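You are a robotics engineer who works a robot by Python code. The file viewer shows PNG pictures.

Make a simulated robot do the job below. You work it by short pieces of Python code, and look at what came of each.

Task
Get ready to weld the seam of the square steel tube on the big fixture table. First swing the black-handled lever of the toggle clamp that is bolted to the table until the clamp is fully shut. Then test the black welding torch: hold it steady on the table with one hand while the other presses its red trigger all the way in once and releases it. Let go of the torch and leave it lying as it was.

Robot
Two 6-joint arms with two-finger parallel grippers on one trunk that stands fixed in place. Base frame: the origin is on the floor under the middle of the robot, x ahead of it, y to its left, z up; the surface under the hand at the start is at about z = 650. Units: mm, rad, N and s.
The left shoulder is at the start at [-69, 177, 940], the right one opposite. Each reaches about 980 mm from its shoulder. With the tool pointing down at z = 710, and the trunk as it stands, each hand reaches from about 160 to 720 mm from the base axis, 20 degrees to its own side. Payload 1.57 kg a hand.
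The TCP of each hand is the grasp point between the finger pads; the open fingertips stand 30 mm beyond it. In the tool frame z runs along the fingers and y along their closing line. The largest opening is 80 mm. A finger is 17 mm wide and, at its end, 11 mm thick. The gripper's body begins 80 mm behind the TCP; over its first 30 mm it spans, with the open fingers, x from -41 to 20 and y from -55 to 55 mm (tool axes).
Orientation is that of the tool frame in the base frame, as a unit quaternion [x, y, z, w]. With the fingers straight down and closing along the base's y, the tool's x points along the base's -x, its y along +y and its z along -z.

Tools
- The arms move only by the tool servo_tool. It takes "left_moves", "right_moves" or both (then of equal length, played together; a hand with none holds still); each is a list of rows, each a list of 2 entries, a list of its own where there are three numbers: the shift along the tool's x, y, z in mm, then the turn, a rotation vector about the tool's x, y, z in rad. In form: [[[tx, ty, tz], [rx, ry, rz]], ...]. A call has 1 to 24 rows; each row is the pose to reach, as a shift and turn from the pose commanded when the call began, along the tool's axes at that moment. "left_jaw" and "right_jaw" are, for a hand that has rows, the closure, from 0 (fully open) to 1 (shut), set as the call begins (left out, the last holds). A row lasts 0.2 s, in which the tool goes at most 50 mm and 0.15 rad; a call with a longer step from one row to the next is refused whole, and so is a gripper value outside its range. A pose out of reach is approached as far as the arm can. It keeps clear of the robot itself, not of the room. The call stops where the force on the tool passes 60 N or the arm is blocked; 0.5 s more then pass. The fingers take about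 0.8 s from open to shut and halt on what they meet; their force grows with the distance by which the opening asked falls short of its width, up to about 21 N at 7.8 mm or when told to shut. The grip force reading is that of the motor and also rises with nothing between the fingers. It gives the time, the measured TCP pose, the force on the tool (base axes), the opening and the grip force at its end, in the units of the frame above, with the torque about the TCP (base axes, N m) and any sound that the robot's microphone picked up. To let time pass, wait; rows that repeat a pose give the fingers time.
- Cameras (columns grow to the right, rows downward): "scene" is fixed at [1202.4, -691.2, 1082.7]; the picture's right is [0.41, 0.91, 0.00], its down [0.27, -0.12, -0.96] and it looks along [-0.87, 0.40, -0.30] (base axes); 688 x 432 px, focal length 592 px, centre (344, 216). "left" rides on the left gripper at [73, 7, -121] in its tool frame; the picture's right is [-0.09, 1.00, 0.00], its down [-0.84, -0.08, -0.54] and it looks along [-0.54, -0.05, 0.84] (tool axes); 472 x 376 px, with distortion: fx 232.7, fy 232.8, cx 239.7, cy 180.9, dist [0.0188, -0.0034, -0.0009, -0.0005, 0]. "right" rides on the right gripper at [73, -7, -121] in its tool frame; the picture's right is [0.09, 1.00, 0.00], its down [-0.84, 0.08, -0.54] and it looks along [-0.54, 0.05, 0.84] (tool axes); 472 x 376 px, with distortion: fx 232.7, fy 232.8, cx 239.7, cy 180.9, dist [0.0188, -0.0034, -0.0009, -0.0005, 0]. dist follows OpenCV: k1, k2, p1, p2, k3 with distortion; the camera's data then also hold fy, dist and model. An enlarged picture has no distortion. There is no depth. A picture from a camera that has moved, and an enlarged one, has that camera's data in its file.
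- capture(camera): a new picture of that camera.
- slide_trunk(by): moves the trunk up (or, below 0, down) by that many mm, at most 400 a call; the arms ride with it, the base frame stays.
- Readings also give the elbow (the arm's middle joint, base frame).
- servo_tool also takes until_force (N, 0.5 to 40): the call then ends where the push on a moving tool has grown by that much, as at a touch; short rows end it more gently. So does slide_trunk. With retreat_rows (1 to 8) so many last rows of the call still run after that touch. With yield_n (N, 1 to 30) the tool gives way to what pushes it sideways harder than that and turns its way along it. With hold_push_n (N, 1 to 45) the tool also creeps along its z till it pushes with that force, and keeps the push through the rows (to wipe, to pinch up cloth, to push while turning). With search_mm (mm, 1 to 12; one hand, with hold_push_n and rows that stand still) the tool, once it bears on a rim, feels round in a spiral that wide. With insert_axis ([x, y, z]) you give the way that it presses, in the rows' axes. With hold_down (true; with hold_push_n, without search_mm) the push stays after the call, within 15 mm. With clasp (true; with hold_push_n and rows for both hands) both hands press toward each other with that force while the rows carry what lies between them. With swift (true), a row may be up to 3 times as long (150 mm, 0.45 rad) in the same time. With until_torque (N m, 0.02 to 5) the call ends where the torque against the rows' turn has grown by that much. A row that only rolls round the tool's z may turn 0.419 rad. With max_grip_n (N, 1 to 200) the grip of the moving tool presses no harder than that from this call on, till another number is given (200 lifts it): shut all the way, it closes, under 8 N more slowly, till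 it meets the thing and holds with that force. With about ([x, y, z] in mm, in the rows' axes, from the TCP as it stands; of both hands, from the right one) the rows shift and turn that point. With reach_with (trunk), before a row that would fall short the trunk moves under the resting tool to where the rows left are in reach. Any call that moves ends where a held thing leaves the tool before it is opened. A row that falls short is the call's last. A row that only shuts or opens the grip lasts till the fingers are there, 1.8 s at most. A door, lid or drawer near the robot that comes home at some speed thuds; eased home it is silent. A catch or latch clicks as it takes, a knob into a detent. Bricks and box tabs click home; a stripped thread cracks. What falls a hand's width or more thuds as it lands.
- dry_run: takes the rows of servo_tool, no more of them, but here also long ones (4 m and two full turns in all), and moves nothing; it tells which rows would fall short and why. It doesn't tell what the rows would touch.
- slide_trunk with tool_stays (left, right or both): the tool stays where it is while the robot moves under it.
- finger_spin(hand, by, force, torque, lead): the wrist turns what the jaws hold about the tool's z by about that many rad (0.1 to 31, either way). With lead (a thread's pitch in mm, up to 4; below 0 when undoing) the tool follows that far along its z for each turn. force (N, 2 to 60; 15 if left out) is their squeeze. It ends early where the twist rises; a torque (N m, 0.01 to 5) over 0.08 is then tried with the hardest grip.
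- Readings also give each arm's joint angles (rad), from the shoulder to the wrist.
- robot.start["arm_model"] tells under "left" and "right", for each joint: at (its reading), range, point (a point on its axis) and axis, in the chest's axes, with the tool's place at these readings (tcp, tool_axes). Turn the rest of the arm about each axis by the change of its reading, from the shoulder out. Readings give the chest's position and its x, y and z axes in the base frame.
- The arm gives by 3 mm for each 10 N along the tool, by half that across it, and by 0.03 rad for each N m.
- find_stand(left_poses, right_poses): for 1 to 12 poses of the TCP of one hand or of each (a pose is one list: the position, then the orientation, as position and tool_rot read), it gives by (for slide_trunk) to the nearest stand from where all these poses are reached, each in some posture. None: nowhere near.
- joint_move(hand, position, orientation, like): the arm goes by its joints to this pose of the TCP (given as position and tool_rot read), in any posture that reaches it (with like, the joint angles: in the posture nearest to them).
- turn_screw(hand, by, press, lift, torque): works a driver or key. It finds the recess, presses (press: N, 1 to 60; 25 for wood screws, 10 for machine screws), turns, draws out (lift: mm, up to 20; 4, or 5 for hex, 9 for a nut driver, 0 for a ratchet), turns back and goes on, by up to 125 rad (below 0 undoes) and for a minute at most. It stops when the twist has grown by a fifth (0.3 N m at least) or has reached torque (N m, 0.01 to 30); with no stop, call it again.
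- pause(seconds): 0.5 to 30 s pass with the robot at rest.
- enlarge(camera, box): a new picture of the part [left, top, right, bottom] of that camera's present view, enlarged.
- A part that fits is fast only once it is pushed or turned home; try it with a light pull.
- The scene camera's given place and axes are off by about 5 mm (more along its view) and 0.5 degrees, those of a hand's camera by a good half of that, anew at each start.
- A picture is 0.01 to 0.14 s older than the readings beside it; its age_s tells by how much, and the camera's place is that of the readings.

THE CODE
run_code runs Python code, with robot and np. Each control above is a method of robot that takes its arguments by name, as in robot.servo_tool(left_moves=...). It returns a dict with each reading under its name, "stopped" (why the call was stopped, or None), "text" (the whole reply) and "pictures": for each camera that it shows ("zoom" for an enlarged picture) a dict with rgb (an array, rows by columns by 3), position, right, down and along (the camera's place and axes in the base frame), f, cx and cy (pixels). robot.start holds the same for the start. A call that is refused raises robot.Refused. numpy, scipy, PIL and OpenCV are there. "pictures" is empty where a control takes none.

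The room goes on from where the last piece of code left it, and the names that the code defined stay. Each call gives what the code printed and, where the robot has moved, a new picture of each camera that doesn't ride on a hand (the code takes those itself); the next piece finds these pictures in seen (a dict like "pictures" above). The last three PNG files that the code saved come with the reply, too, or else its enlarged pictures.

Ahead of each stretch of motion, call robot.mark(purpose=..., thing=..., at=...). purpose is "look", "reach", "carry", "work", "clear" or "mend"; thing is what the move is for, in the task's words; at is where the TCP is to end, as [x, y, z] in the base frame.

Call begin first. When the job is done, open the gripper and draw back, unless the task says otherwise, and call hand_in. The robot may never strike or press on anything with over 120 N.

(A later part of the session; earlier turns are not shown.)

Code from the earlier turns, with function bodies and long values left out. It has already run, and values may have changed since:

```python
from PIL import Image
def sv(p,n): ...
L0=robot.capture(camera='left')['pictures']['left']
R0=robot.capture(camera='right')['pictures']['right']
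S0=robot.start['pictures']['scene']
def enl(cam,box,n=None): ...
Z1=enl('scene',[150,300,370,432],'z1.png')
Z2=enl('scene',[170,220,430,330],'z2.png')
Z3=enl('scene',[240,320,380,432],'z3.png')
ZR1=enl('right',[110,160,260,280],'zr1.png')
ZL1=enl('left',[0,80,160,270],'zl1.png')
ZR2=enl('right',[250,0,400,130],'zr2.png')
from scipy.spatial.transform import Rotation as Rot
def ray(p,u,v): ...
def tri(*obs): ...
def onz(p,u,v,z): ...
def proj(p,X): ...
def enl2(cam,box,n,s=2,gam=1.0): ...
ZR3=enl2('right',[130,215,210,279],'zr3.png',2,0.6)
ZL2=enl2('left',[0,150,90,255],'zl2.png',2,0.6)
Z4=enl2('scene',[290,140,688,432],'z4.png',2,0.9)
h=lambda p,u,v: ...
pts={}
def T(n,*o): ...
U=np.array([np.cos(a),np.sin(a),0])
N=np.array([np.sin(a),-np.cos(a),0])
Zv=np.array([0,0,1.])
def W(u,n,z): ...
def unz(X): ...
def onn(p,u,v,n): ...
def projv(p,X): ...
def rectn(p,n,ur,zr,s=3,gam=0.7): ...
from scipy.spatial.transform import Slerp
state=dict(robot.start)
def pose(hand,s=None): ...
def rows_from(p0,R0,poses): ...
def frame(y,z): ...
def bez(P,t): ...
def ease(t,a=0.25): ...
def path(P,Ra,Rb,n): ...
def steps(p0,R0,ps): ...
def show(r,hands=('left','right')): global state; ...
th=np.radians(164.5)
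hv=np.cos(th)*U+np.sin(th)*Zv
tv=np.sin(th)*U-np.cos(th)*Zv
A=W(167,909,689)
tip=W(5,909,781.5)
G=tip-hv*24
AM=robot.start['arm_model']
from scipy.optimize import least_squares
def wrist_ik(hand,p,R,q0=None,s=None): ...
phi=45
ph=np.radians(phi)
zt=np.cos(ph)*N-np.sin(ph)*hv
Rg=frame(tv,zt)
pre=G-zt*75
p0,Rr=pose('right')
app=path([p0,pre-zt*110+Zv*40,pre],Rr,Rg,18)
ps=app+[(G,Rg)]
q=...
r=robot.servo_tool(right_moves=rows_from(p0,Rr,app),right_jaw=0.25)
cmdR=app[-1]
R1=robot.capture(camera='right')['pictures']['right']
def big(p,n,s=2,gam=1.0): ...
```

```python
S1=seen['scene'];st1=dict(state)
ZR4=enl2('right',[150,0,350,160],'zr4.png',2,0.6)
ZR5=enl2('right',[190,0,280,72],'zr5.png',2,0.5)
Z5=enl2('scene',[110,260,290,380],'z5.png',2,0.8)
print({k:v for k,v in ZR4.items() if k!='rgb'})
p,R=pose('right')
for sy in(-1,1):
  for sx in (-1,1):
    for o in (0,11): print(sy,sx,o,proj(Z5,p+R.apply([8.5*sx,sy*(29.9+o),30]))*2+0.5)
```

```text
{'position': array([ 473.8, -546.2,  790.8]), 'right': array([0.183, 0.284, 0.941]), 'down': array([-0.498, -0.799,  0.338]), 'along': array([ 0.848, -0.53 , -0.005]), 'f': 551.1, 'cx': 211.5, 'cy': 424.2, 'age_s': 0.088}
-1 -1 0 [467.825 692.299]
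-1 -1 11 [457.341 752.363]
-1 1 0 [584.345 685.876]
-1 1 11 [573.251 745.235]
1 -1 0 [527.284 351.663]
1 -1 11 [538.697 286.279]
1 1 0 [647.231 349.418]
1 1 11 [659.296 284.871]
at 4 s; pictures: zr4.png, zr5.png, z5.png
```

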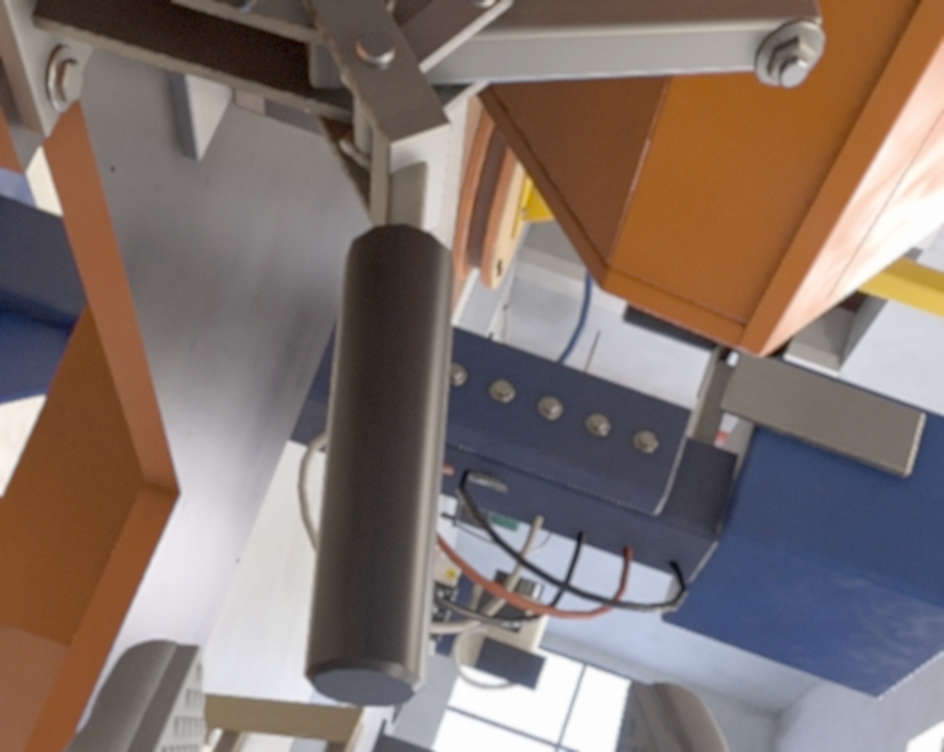

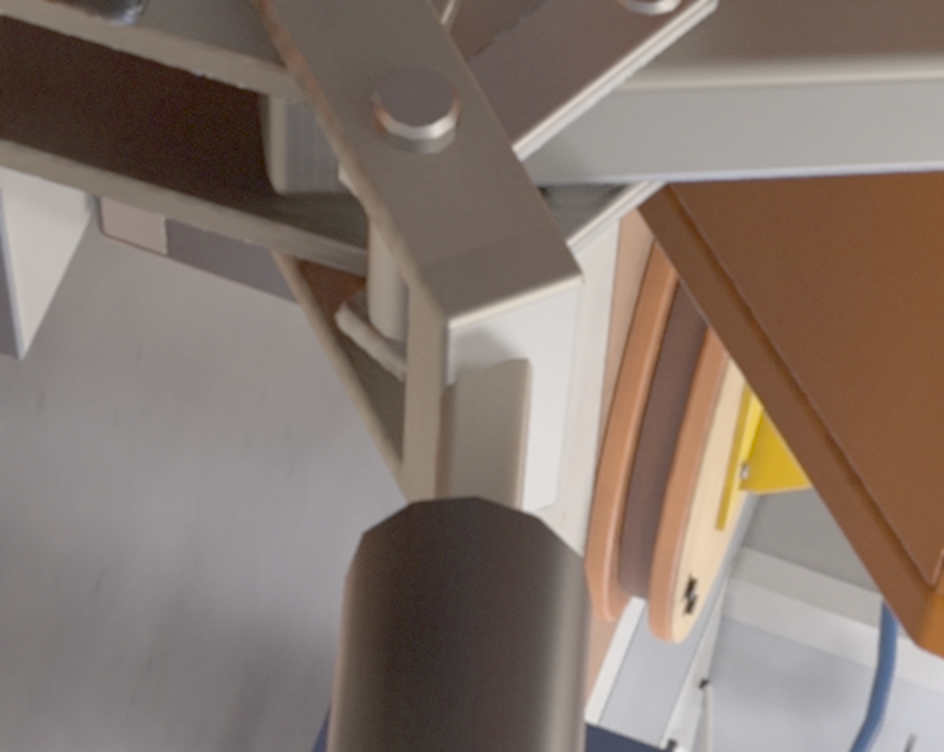

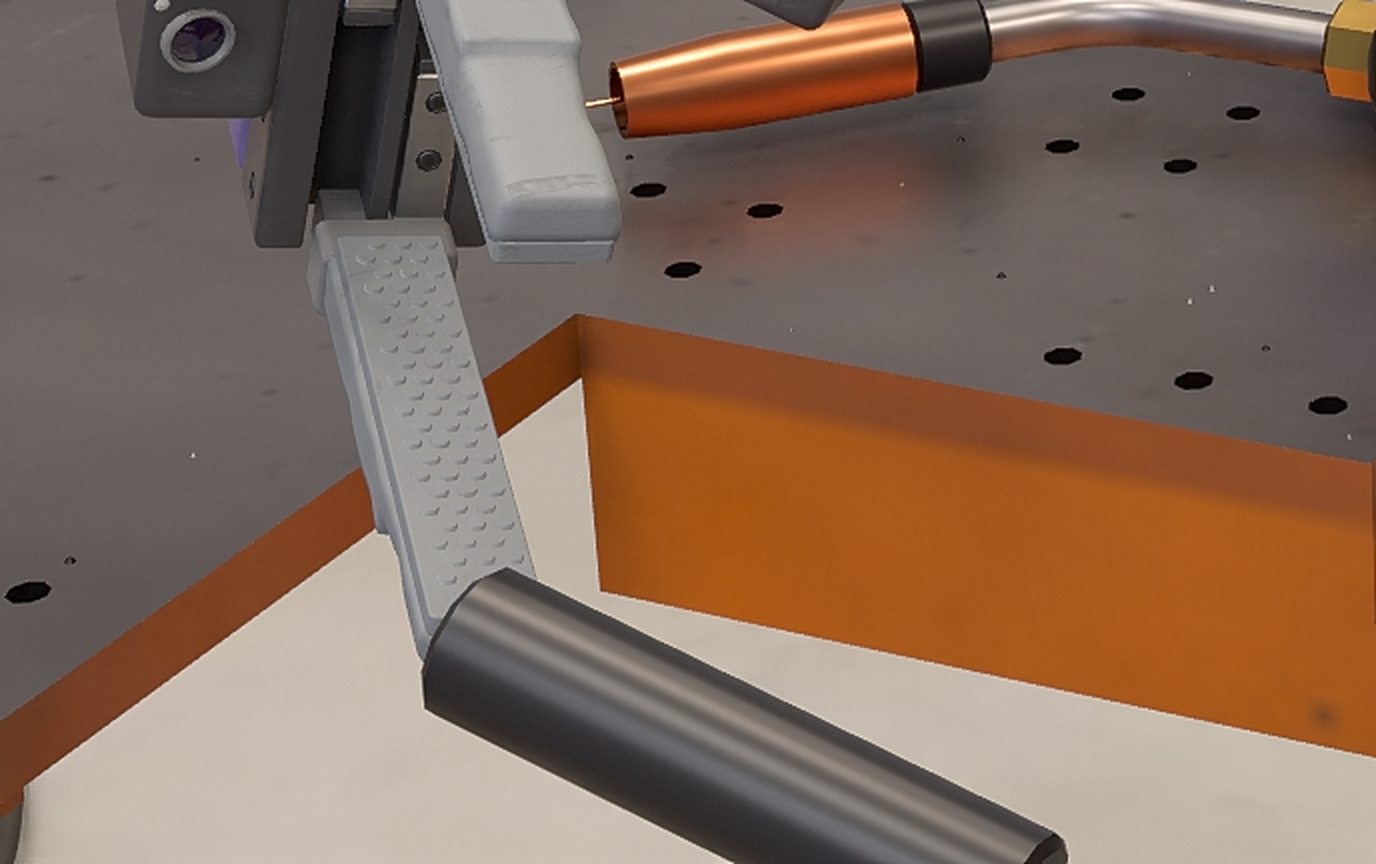

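```python
Z6=enl2('scene',[510,70,610,135],'z6.png',2,0.8)
p,R=pose('left')
for sy in(-1,1):
  for sx in (-1,1):
    for o in (0,11): print(sy,sx,o,proj(Z6,p+R.apply([8.5*sx,sy*(39.9+o),30]))*2+0.5)
def crop(p,box,n,s=8,gam=1.0):
    x0,y0,x1,y1=box;im=(255*(p['rgb'][y0:y1,x0:x1]/255.)**gam).astype(np.uint8)
    Image.fromarray(im).resize(((x1-x0)*s,(y1-y0)*s),Image.LANCZOS).save(n)
crop(S0,(225,90,325,145),'s0c.png',10)
p,R=pose('right',robot.start)
for sy in(-1,1):
  for sx in (-1,1):
    for o in (0,11): print(sy,sx,o,(proj(S0,p+R.apply([8.5*sx,sy*(40+o),30]))-[225,90]+0.5)*10)
ZR6=enl2('right',[160,110,320,230],'zr6.png',2,0.6)
p,R=pose('right')
for sy in(-1,1):
  for sx in (-1,1):
    for o in (0,11): print(sy,sx,o,proj(ZR6,p+R.apply([8.5*sx,sy*(29.9+o),30]))*2+0.5)
```

```text
-1 -1 0 [440.128 907.369]
-1 -1 11 [355.724 915.046]
-1 1 0 [324.531 882.02 ]
-1 1 11 [241.041 889.421]
1 -1 0 [1025.942  854.086]
1 -1 11 [1103.217  847.058]
1 1 0 [904.462 830.612]
1 1 11 [981.021 823.826]
-1 -1 0 [285.267 548.9  ]
-1 -1 11 [210.178 554.843]
-1 1 0 [252.265 529.76 ]
-1 1 11 [178.302 535.503]
1 -1 0 [808.927 507.457]
1 -1 11 [877.985 501.992]
1 1 0 [768.432 489.683]
1 1 11 [836.55  484.394]
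-1 -1 0 [227.74  292.512]
-1 -1 11 [137.454 284.691]
-1 1 0 [227.751 161.645]
-1 1 11 [132.243 152.922]
1 -1 0 [708.506 334.16 ]
1 -1 11 [795.135 341.665]
1 1 0 [735.722 208.043]
1 1 11 [827.145 216.394]
at 4 s; pictures: z6.png, s0c.png, zr6.png
```

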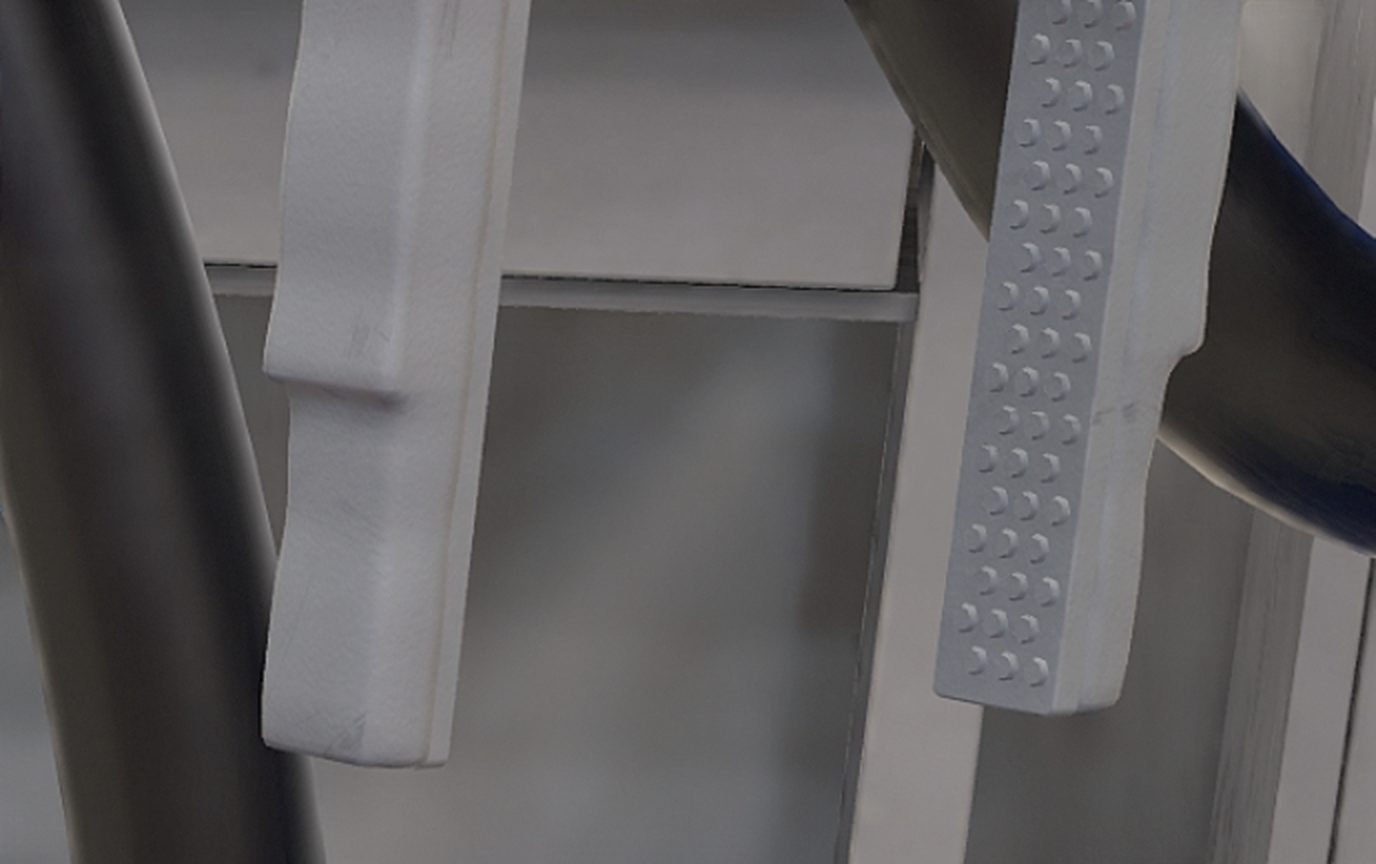

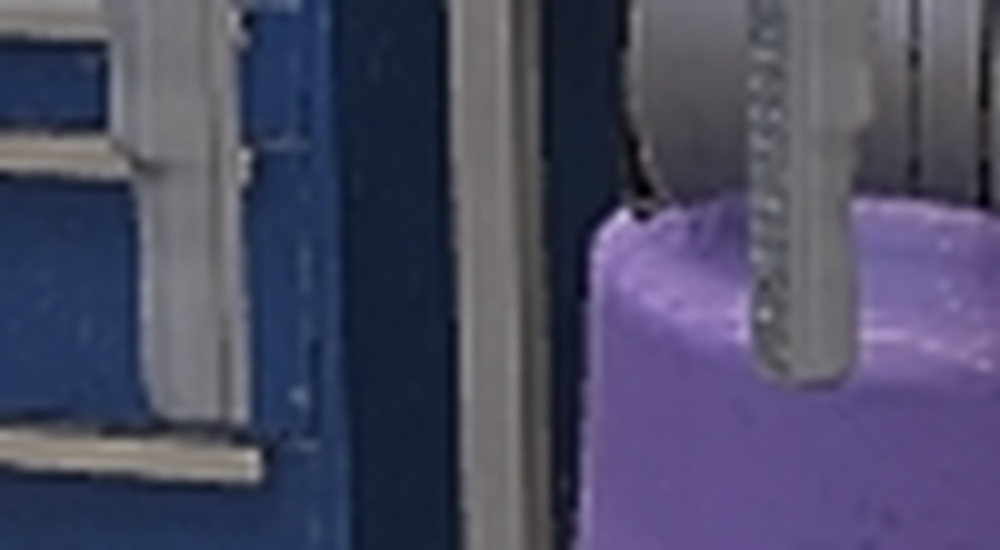

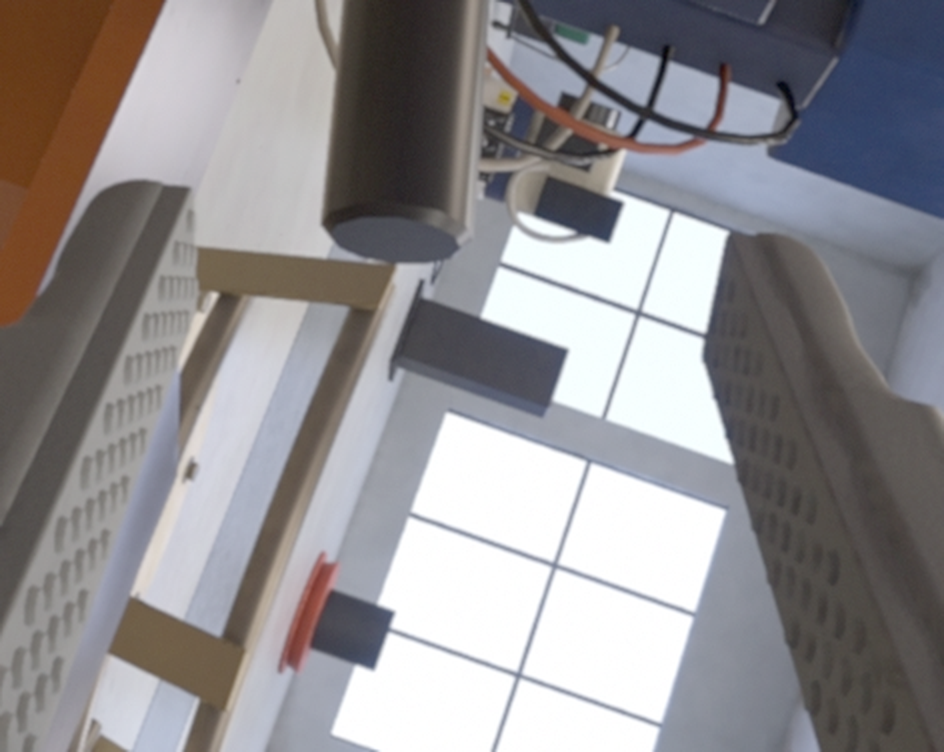

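```python
st0=dict(robot.start)
def tag(p,cam,s): p['cam']=cam;p['st']=s;return p
for p in (S0,Z1,Z2,Z3,Z4): tag(p,'scene',st0)
for p in (S1,Z5,Z6): tag(p,'scene',st1)
for p in (R0,ZR1,ZR2,ZR3): tag(p,'right',st0)
for p in (R1,ZR4,ZR5,ZR6): tag(p,'right',st1)
for p in (L0,ZL1,ZL2): tag(p,'left',st0)
def corr(p,cal):
    q=dict(p);d=cal[p['cam']];M=np.stack([p['right'],p['down'],p['along']],1)
    M=Rot.from_matrix(M).as_matrix()
    q['position']=np.array(p['position'])+M@d[:3];M2=M@Rot.from_rotvec(d[3:6]).as_matrix()
    q['right'],q['down'],q['along']=M2.T;return q
F={
'ta':[(Z1,109,31),h(Z5,578,315),h(R0,300,46)],
'tb':[(Z1,454,95),h(R0,468,238)],
'tc':[(Z1,495,52),h(R0,511,205)],
'l1':[(Z2,409,184),(ZR2,194,130)],
'l2':[(Z2,500,197),(ZR2,252,237)],
'A':[h(ZR3,693,391),h(ZL2,373,303)],
'B':[h(ZR3,491,451),h(ZL2,94,312),h(ZR5,415,98)],
'C':[h(ZR3,564,592),h(ZL2,162,405)],
'nut':[(Z3,384,92),h(ZL2,18,638),h(ZR4,793,72)],
'fnt':[(Z3,204,243),h(ZR3,420,512),h(ZR5,582,277)],
'fnb':[h(ZR3,397,445),h(ZR5,447,323)],
'fft':[(Z3,158,299),h(ZR3,330,568),h(ZR5,556,503)],
'fe1':[h(ZR3,508,322),h(ZL2,131,232)],
'fe2':[h(ZR3,578,364),h(ZL2,198,263)],
'or1':[h(Z4,648,246),h(ZL2,510,48)],
'or2':[h(Z4,652,304),h(ZL2,405,537)],
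'or3':[h(Z4,698,228),h(ZL2,574,207)],
'or4':[h(Z4,257,820),h(ZR4,762,354)],
}
sc=lambda u,v:(S0,u/10-0.5+225,v/10-0.5+90)
FT=[(h(Z5,494,262),'right',-1,1),(h(Z5,612,262),'right',1,1),
(h(Z6,447,766),'left',-1,-1),(h(Z6,1053,715),'left',-1,1),(h(Z6,934,692),'left',1,1),
(sc(250,425),'right',-1,-1),(sc(790,385),'right',-1,1),
(h(ZR6,191,187),'right',1,-1),(h(ZR6,729,232),'right',1,1),(h(ZR6,703,357),'right',-1,1),
(h(L0,357,293),'left',1,-1),(h(L0,596,271),'left',1,1)]
def BA():
    names=list(F);X0=np.concatenate([tri(*F[n])[0] for n in names])
    def unp(x): return dict(scene=x[0:6],left=x[6:12],right=x[12:18]),x[18:21],x[21:].reshape(-1,3)
    def res(x,verb=False):
        cal,(dl,g,w),X=unp(x);r=[]
        r+=list(x[0:6]/[5,5,8,.009,.009,.009])+list(x[6:12]/[3,3,4,.005,.005,.005])+list(x[12:18]/[3,3,4,.005,.005,.005])+[dl/2,g/2,w/0.5]
        for n,Xi in zip(names,X):
            for p,u,v in F[n]:
                q=corr(p,cal);dist=np.linalg.norm(Xi-q['position']);e=(proj(q,Xi)-[u,v])/p['f']*dist
                sg=np.hypot(0.5,0.7*dist/p['f']);r+=list(e/sg)
                if verb and np.linalg.norm(e)>1:print(n,p['cam'],e)
        for (p,u,v),hd,sx,sy in FT:
            pp,R=pose(hd,p['st']);Xi=pp+R.apply([sx*(8.5+w),sy*(p['st'][hd+'_grip_width']/2+g),30+dl])
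            q=corr(p,cal);dist=np.linalg.norm(Xi-q['position']);e=(proj(q,Xi)-[u,v])/p['f']*dist
            sg=np.hypot(0.8 if p['cam']!=hd else 0.3,0.7*dist/p['f']);r+=list(e/sg)
            if verb:print('tip',hd,p['cam'],e)
        return np.array(r)
    s=least_squares(res,np.concatenate([np.zeros(21),X0]),x_scale='jac',loss='soft_l1',f_scale=2)
    res(s.x,True);cal,fp,X=unp(s.x);print(cal,fp,s.cost)
    return cal,dict(zip(names,X))
cal,PX=BA()
for n,X in PX.items():print(n,X,unz(X))
```

```text
tip right scene [0.351 0.132]
tip right scene [ 0.442 -0.048]
tip left scene [-0.179 -0.273]
tip left scene [ 0.17 -0.14]
tip left scene [ 0.051 -0.123]
tip right scene [0.424 0.369]
tip right scene [1.608 0.582]
tip right right [ 0.032 -0.194]
tip right right [-0.041  0.157]
tip right right [-0.176 -0.028]
tip left left [-0.124 -0.08 ]
tip left left [0.048 0.089]
{'scene': array([ 1.006,  3.417,  8.   , -0.012,  0.002, -0.005]), 'left': array([ 0.87 ,  0.471,  2.366, -0.001,  0.001,  0.003]), 'right': array([ 0.793, -2.829,  1.447, -0.004,  0.01 ,  0.003])} [-1.703  1.157 -0.207] 9.309806600896518
ta [ 307.659 -561.626  649.611] [-184.939  613.087  649.611]
tb [ 442.051 -422.631  648.666] [  8.396 611.519 648.666]
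tc [ 407.974 -388.045  648.652] [  9.179 562.972 648.652]
l1 [ 311.806 -320.331  681.854] [ -9.928 446.919 681.854]
l2 [ 358.237 -276.065  683.069] [ 54.188 449.009 683.069]
A [ 759.157 -506.803  689.441] [170.623 896.692 689.441]
B [ 728.559 -536.319  732.22 ] [128.124 895.556 732.22 ]
C [ 751.48  -521.121  745.163] [155.03  901.252 745.163]
nut [ 770.336 -514.671  810.614] [172.846 910.181 810.614]
fnt [ 723.558 -544.372  750.676] [118.875 897.634 750.676]
fnb [ 716.922 -550.618  741.606] [109.769 897.278 741.606]
fft [ 741.128 -562.005  750.735] [118.613 922.524 750.735]
fe1 [ 717.462 -537.449  710.482] [119.54  888.433 710.482]
fe2 [ 728.406 -524.719  710.707] [136.291 887.316 710.707]
or1 [ 615.644 -289.741  845.002] [224.853 642.19  845.002]
or2 [ 707.28  -348.768  859.09 ] [246.98  748.922 859.09 ]
or3 [ 639.114 -281.85   858.744] [246.932 653.4   858.744]
or4 [ 904.934 -576.719  845.437] [ 222.932 1049.673  845.437]
at 4 s; pictures: none, as the robot has not moved
```

```python
def c(o): return (corr(o[0],cal),)+tuple(o[1:])
nc=910.1
for nm,o in dict(tipface=h(ZR6,395,238),e1=h(ZR4,306,668),e2=h(ZR4,426,682),e3=h(ZR4,345,265),e4=h(ZR4,453,262),s1=(Z1,78,141),s2=(Z1,44,203),s3=(Z1,318,257),s4=(Z1,286,322)).items():
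    print(nm,unz(onn(*c(o),nc)))
print(unz(pose('right')[0]),unz(cmdR[0]),(cmdR[1].inv()*pose('right')[1]).as_rotvec())
```

```text
tipface [ 11.769 910.1   771.702]
e1 [ 11.47 910.1  760.9 ]
e2 [ 16.628 910.1   782.013]
e3 [ 92.189 910.1   739.089]
e4 [101.059 910.1   758.48 ]
s1 [ 19.466 910.1   784.871]
s2 [  4.225 910.1   759.579]
s3 [102.546 910.1   762.208]
s4 [ 90.257 910.1   736.414]
[-20.912 856.722 788.6  ] [-22.977 855.967 789.259] [-0.004 -0.001 -0.   ]
at 4 s; pictures: none, as the robot has not moved
```

```python
th=np.radians(165.0);hv=np.cos(th)*U+np.sin(th)*Zv;tv=np.sin(th)*U-np.cos(th)*Zv
A=W(170.6,nc,689.6);tip=W(11.8,nc,771.7);G=tip-hv*23
zt=np.cos(ph)*N-np.sin(ph)*hv;Rg=frame(tv,zt)
ps=path([cmdR[0],G-zt*35,G],cmdR[1],Rg,6)
r=robot.servo_tool(right_moves=rows_from(*cmdR,ps));show(r);cmdR=ps[-1]
print(unz(G),unz(pose('right')[0]))
R2=tag(robot.capture(camera='right')['pictures']['right'],'right',dict(state));big(R2,'r2.png',2,0.7)
for n,X in dict(A=PX['A'],G=G,tip=tip,B=PX['B']).items(): print(n,proj(corr(R2,cal),X)*2+0.5)
```

```text
time: 5.7
left_position: [578.9, -78.3, 976.5]
left_tool_rot: [-0.001, 1.0, 0.0, 0.0]
left_force: [-0.4, 0.2, 0.1]
left_wrist_torque: [-0.01, 0.0, 0.0]
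left_grip_width: 79.8
left_grasp_force: 0.2
left_joint angles: [-0.405, 0.885, 0.0, 1.086, -0.068, 1.412, 0.41]
left_elbow: [209.2, 72.1, 1112.1]
right_position: [673.0, -613.3, 767.8]
right_tool_rot: [0.494, 0.591, 0.404, 0.493]
right_force: [-0.2, 0.4, 0.4]
right_wrist_torque: [0.03, 0.02, 0.0]
right_grip_width: 59.8
right_grasp_force: 0.1
right_joint angles: [0.677, 1.204, 0.0, 2.107, 1.55, 0.668, -0.169]
right_elbow: [199.1, -376.5, 1016.8]
right joints allow a turn about the tool's z of: [3.142, -2.793]
trunk travel left (down, up): [-224.0, 103.0]
chest position: [-99.3, 0.8, 945.5]
chest axes: [[0.985, 0.0, -0.1727], [0.0, 1.0, 0.0], [0.1727, 0.0, 0.985]]
[ 34.016 910.1   765.747] [ 34.275 909.885 767.8  ]
A [ 388.692 -111.274]
G [470.7   352.668]
tip [465.244 429.39 ]
B [469.347  29.626]
at 6 s; pictures: scene, r2.png
```

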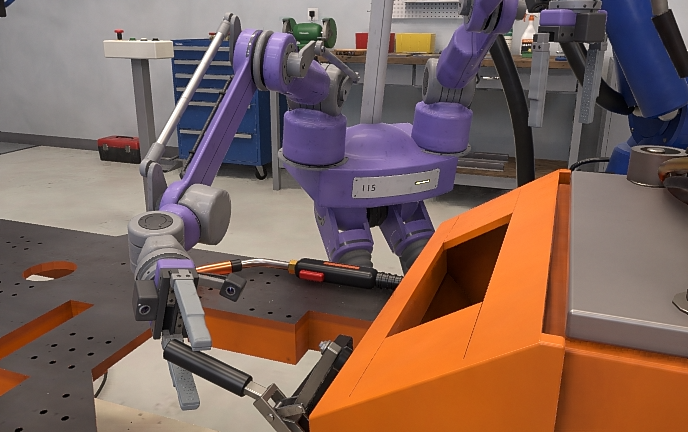

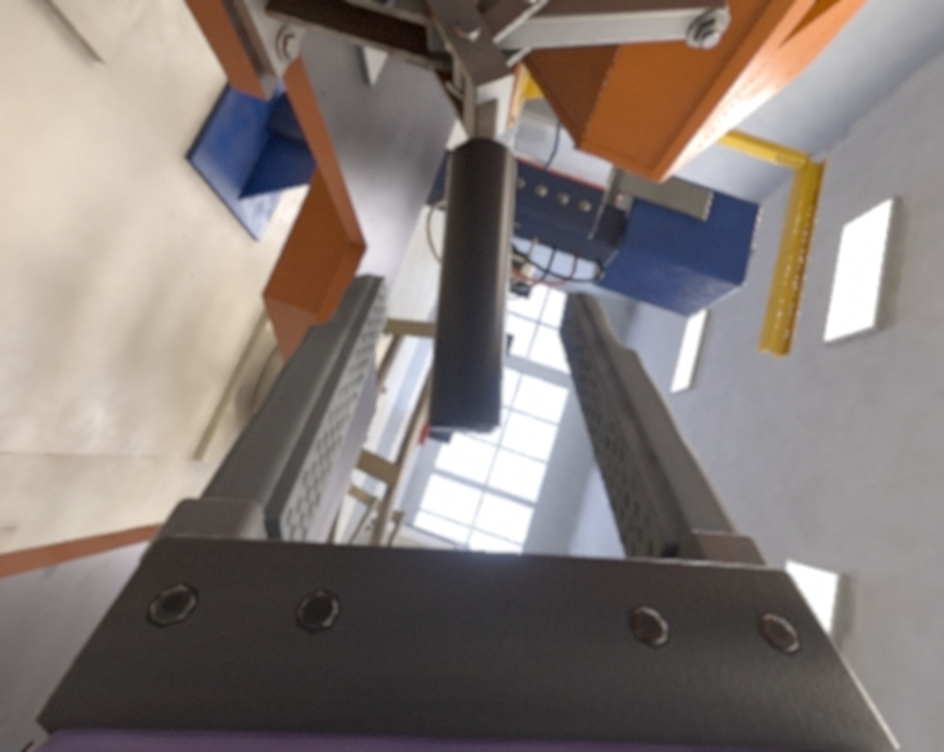

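```python
def arc(d,dr=0):
    Q=Rot.from_rotvec(-N*np.radians(d));v=Q.apply(G-A)
    return (A+v*(1+dr/np.linalg.norm(v)),Q*Rg)
def brief(r,hand='right'):
    state.update({k:v for k,v in r.items() if k!='pictures'})
    skip=('chest','trunk travel','left_' if hand=='right' else ('right_' if hand=='left' else 'zzz'))
    print('\n'.join(l for l in r['text'].split('\n') if not l.startswith(skip) and 'elbow' not in l and 'allow' not in l),'| stopped:',r['stopped'])
def lever():
    p,R=pose('right');v=unz(p)-unz(A);v0=unz(G)-unz(A)
    ang=np.arctan2(v[2],v[0]);f=unz(np.array(state['right_force']))
    print('swing',np.degrees(np.arctan2(v0[2],v0[0])-ang).round(2),'r',np.hypot(v[0],v[2]).round(1),'n',v[1].round(1),'F tan',(f[0]*np.sin(ang)-f[2]*np.cos(ang)).round(1),'F rad',(f[0]*np.cos(ang)+f[2]*np.sin(ang)).round(1),'F n',f[1].round(1))
robot.mark(purpose='work',thing='black-handled lever of the toggle clamp',at=[float(x) for x in arc(48)[0]])
r=robot.servo_tool(right_moves=[[[0,0,0],[0,0,0]]],right_jaw=1.0);brief(r);lever()
if 17<state['right_grip_width']<26:
    ps=[arc(32*ease(i/10)) for i in range(1,11)]
    r=robot.servo_tool(right_moves=rows_from(*cmdR,ps));brief(r);lever();cmdR=ps[-1]
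R3=tag(robot.capture(camera='right')['pictures']['right'],'right',dict(state));big(R3,'r3.png',2,0.7)
Z7=enl2('scene',[200,280,420,432],'z7.png',2,0.8)
```

```text
time: 6.5
right_position: [672.9, -613.6, 767.3]
right_tool_rot: [0.493, 0.593, 0.403, 0.493]
right_force: [-0.9, 0.0, 0.2]
right_mean force: [-0.04, 0.43, -0.38]
right_wrist_torque: [-0.07, 0.08, 0.02]
right_grip_width: 21.9
right_grasp_force: 21.0
right_joint angles: [0.679, 1.206, 0.0, 2.107, 1.548, 0.67, -0.169] | stopped: None
swing 0.49 r 157.2 n -0.1 F tan -0.1 F rad 0.6 F n -0.6
time: 8.8
right_position: [713.6, -571.8, 826.4]
right_tool_rot: [0.456, 0.741, 0.177, 0.46]
right_force: [0.1, -1.8, 0.4]
right_wrist_torque: [0.08, -0.02, -0.07]
right_grip_width: 21.9
right_grasp_force: 21.0
right_joint angles: [0.55, 0.983, 0.0, 1.85, 0.766, 0.524, 0.119] | stopped: None
swing 31.08 r 157.6 n -0.3 F tan -0.9 F rad 0.9 F n 1.3
at 9 s; pictures: scene, r3.png, z7.png
```

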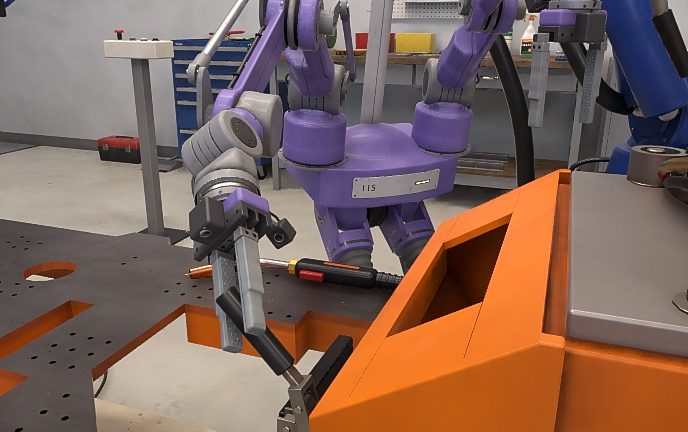

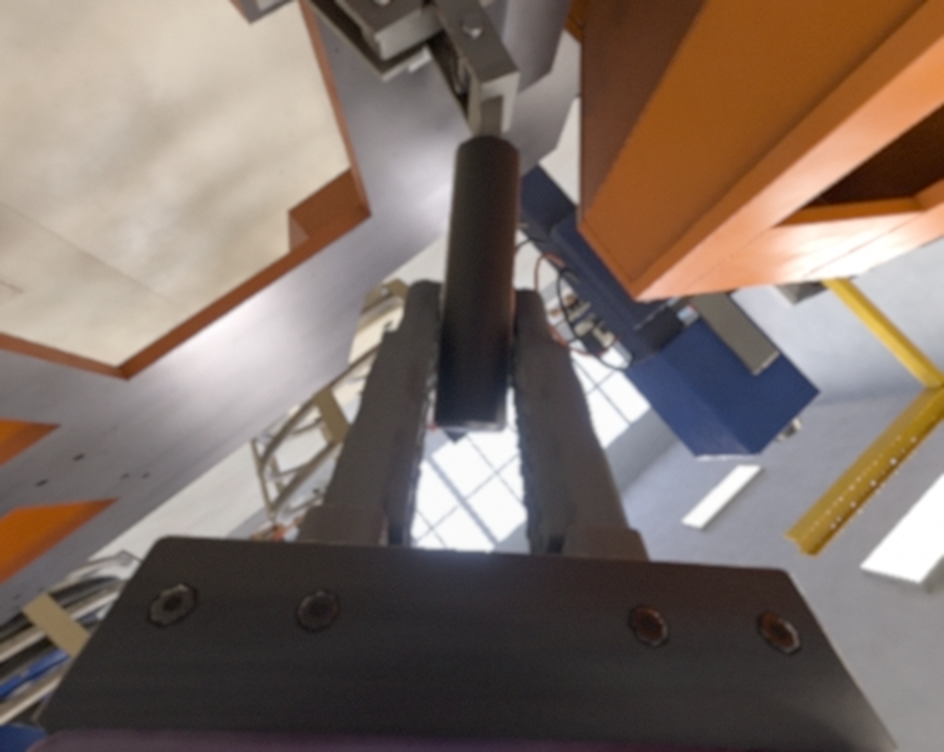

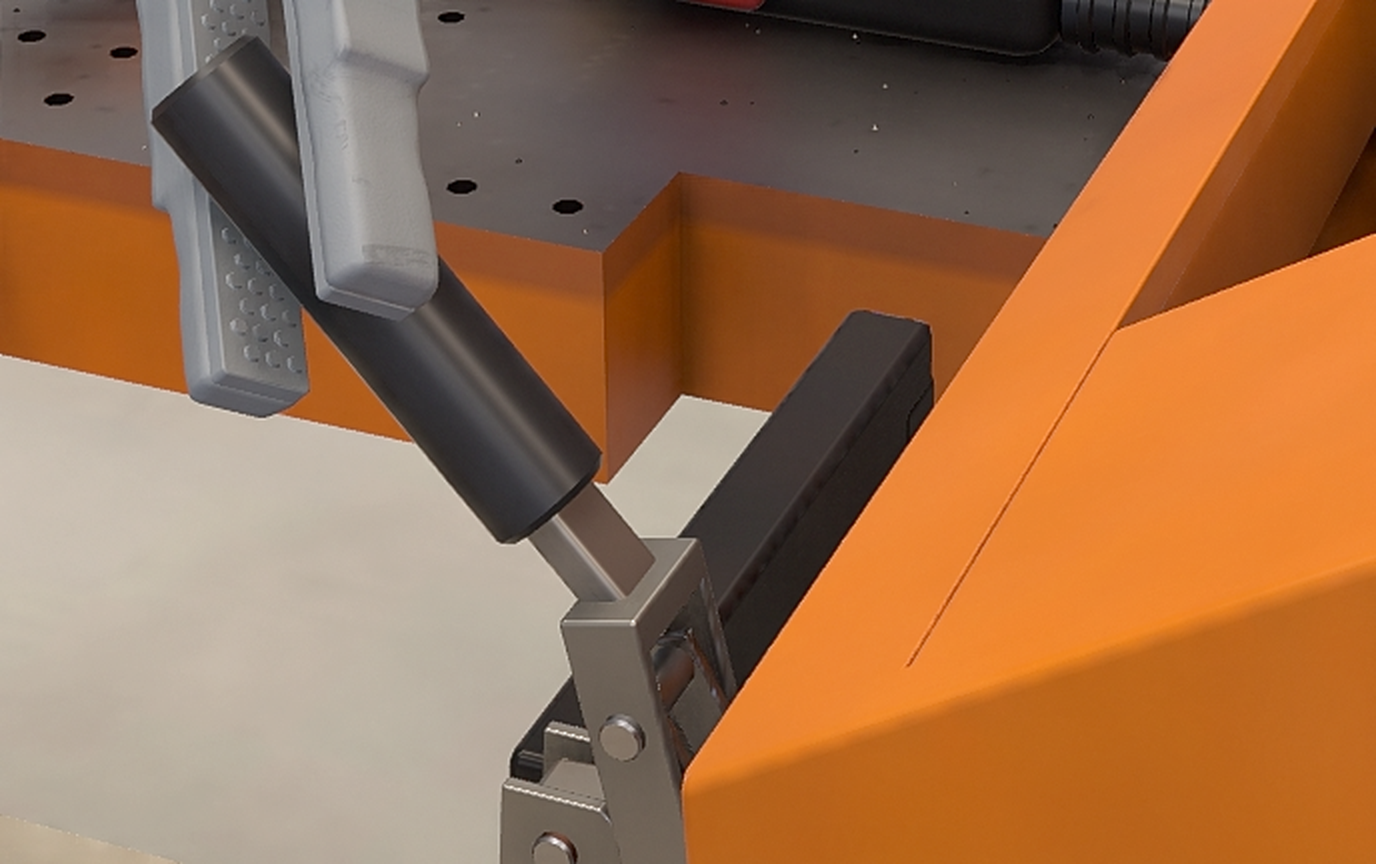

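```python
ds=list(np.linspace(33.5,44,8))+list(44+0.7*np.arange(1,17))
ps=[arc(d) for d in ds]
r=robot.servo_tool(right_moves=rows_from(*cmdR,ps),until_force=22);brief(r);lever()
R4=tag(robot.capture(camera='right')['pictures']['right'],'right',dict(state));big(R4,'r4.png',2,0.7)
Z8=tag(enl2('scene',[200,280,420,432],'z8.png',2,0.8),'scene',dict(state))
ZL3=tag(enl2('left',[0,150,90,255],'zl3.png',2,0.6),'left',dict(state))
```

```text
time: 11.0
right_position: [728.2, -556.7, 836.0]
right_tool_rot: [0.443, 0.773, 0.11, 0.44]
right_force: [-4.6, -3.1, -2.2]
right_wrist_torque: [0.2, -0.24, -0.15]
right_grip_width: 22.2
right_grasp_force: 20.8
right_joint angles: [0.497, 0.981, 0.0, 1.754, 0.461, 0.522, 0.298]
stopped in row 9 (right hand): the force on the tool changed by as much as was asked; the commanded pose now lies on the row's line, as far along as the tool got | stopped: stopped in row 9 (right hand): the force on the tool changed by as much as was asked; the commanded pose now lies on the row's line, as far along as the tool got
swing 39.5 r 157.2 n -0.5 F tan -5.9 F rad -0.1 F n -1.1
at 11 s; pictures: scene, r4.png, z8.png, zl3.png
```

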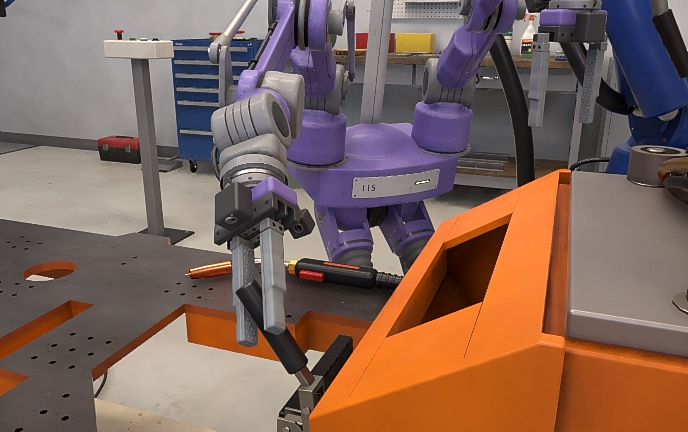

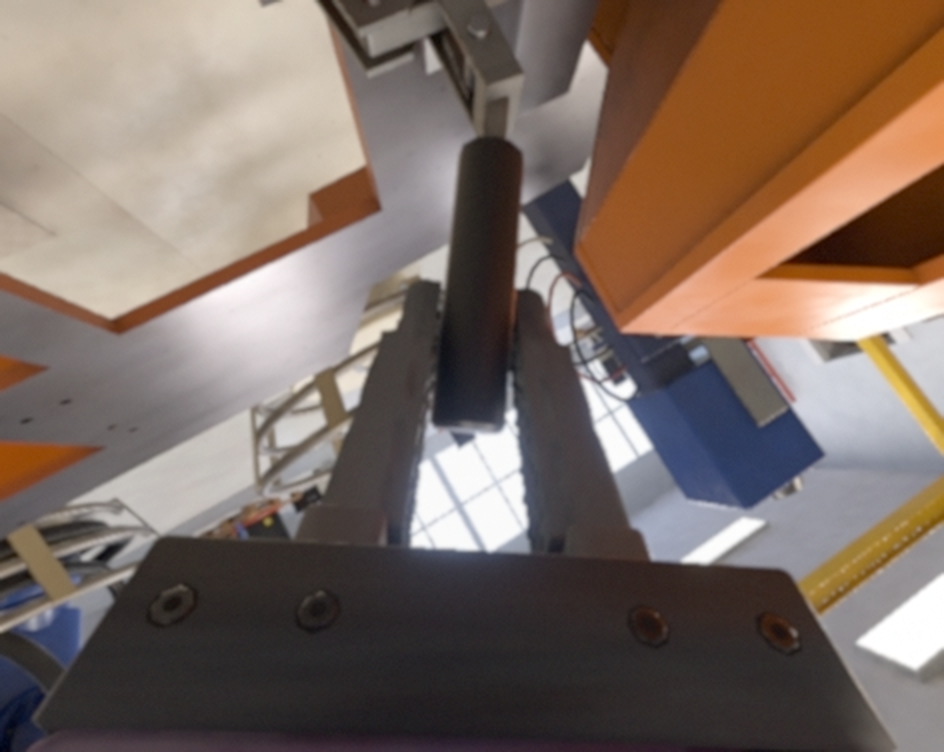

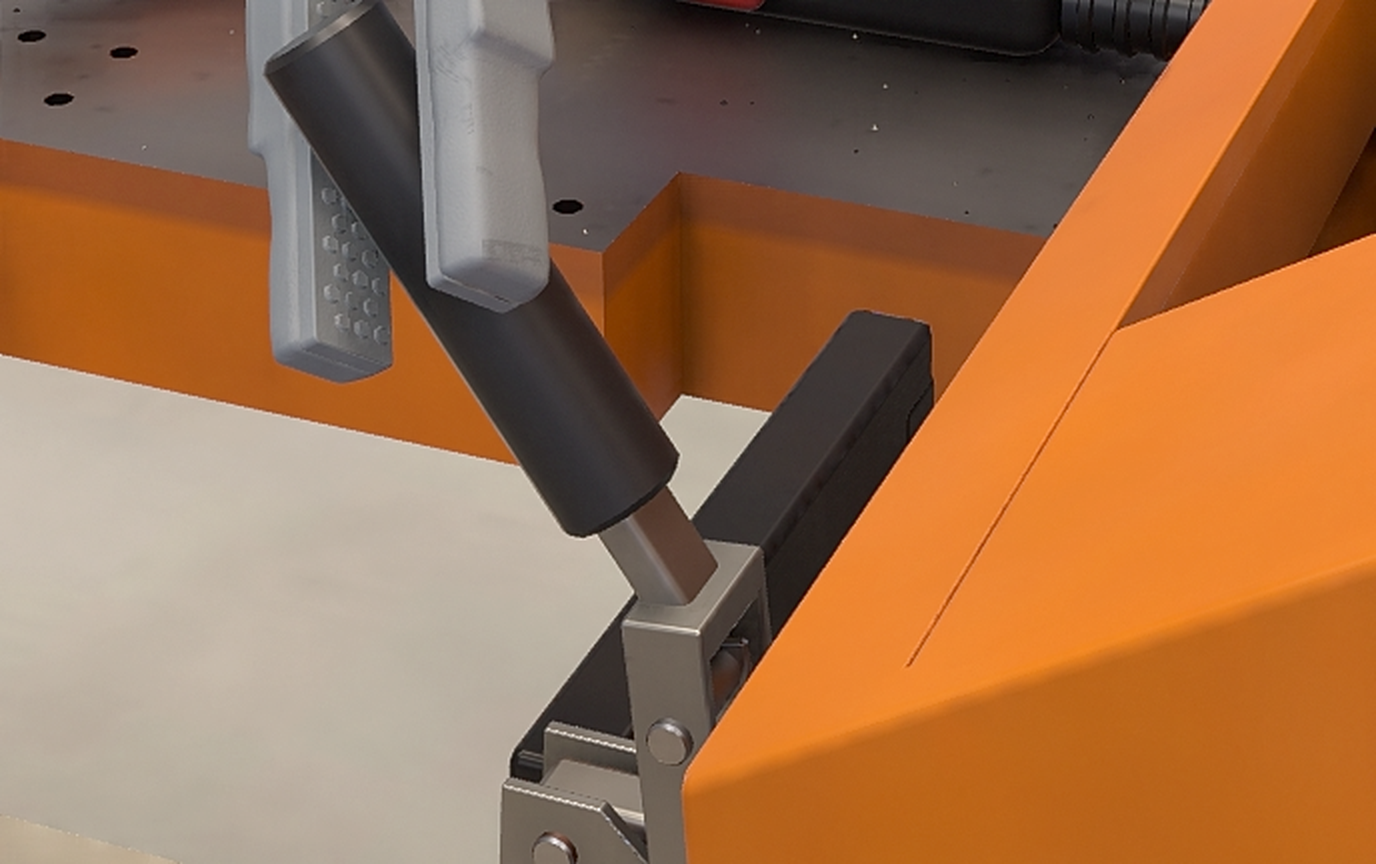

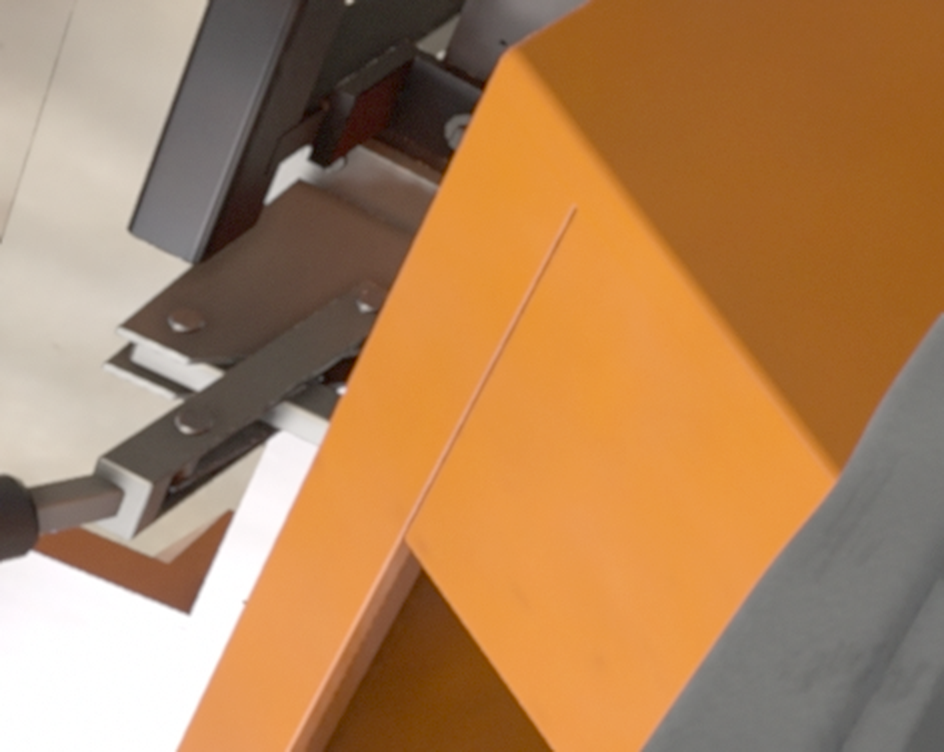

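```python
def fork(o,n):
    v=unz(onn(*c(o),n))-unz(A);return v,np.degrees(np.arctan2(v[2],v[0]))
print('start far',fork((Z1,375,387),924.6))
print('31 far',fork(h(Z7|dict(cam='scene'),619,739),924.6))
print('now far',fork(h(Z8,667,743),924.6))
print('now near',fork(h(ZL3,195,421),895.6),fork(h(ZL3,372,299),895.6))
print('D',fork(h(ZL3,185,321),899),fork(h(Z8,552,851),921))
print((arc(39.5)[1].inv()*pose('right')[1]).as_rotvec())
```

```text
start far (array([-42.709,  14.5  ,  43.174]), np.float64(134.69004480434256))
31 far (array([-14.334,  14.5  ,  58.711]), np.float64(103.72023952272208))
now far (array([-6.072, 14.5  , 60.078]), np.float64(95.77075498906714))
now near (array([ -5.785, -14.5  ,  59.932]), np.float64(95.51332267182904)) (array([ -0.714, -14.5  ,  -0.195]), np.float64(-164.6938758172927))
D (array([-28.214, -11.1  ,  30.861]), np.float64(132.43425924870445)) (array([-28.426,  10.9  ,  31.28 ]), np.float64(132.2636021331438))
[ 0.025 -0.003 -0.01 ]
at 11 s; pictures: none, as the robot has not moved
```

```python
cmdR=arc(41.0)
ds=list(41+np.cumsum([1.0]*6+[0.6]*14))
ps=[arc(d) for d in ds];print(ds[-1])
r=robot.servo_tool(right_moves=rows_from(*cmdR,ps),until_force=38);brief(r);lever()
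R5=tag(robot.capture(camera='right')['pictures']['right'],'right',dict(state));big(R5,'r5.png',2,0.7)
Z9=tag(enl2('scene',[200,280,420,432],'z9.png',2,0.8),'scene',dict(state))
ZL4=tag(enl2('left',[0,150,90,255],'zl4.png',2,0.6),'left',dict(state))
```

```text
55.39999999999999
time: 13.9
right_position: [730.1, -556.5, 835.2]
right_tool_rot: [0.436, 0.793, 0.05, 0.422]
right_force: [-13.1, -6.6, -7.7]
right_wrist_torque: [0.38, -0.43, -0.05]
right_grip_width: 25.5
right_grasp_force: 21.1
right_joint angles: [0.466, 0.991, 0.0, 1.702, 0.208, 0.545, 0.454]
stopped in row 12 (right hand): the force on the tool changed by as much as was asked; the commanded pose now lies on the row's line, as far along as the tool got | stopped: stopped in row 12 (right hand): the force on the tool changed by as much as was asked; the commanded pose now lies on the row's line, as far along as the tool got
swing 39.89 r 155.9 n 0.7 F tan -15.7 F rad -2.2 F n -4.7
at 14 s; pictures: scene, r5.png, z9.png, zl4.png
```

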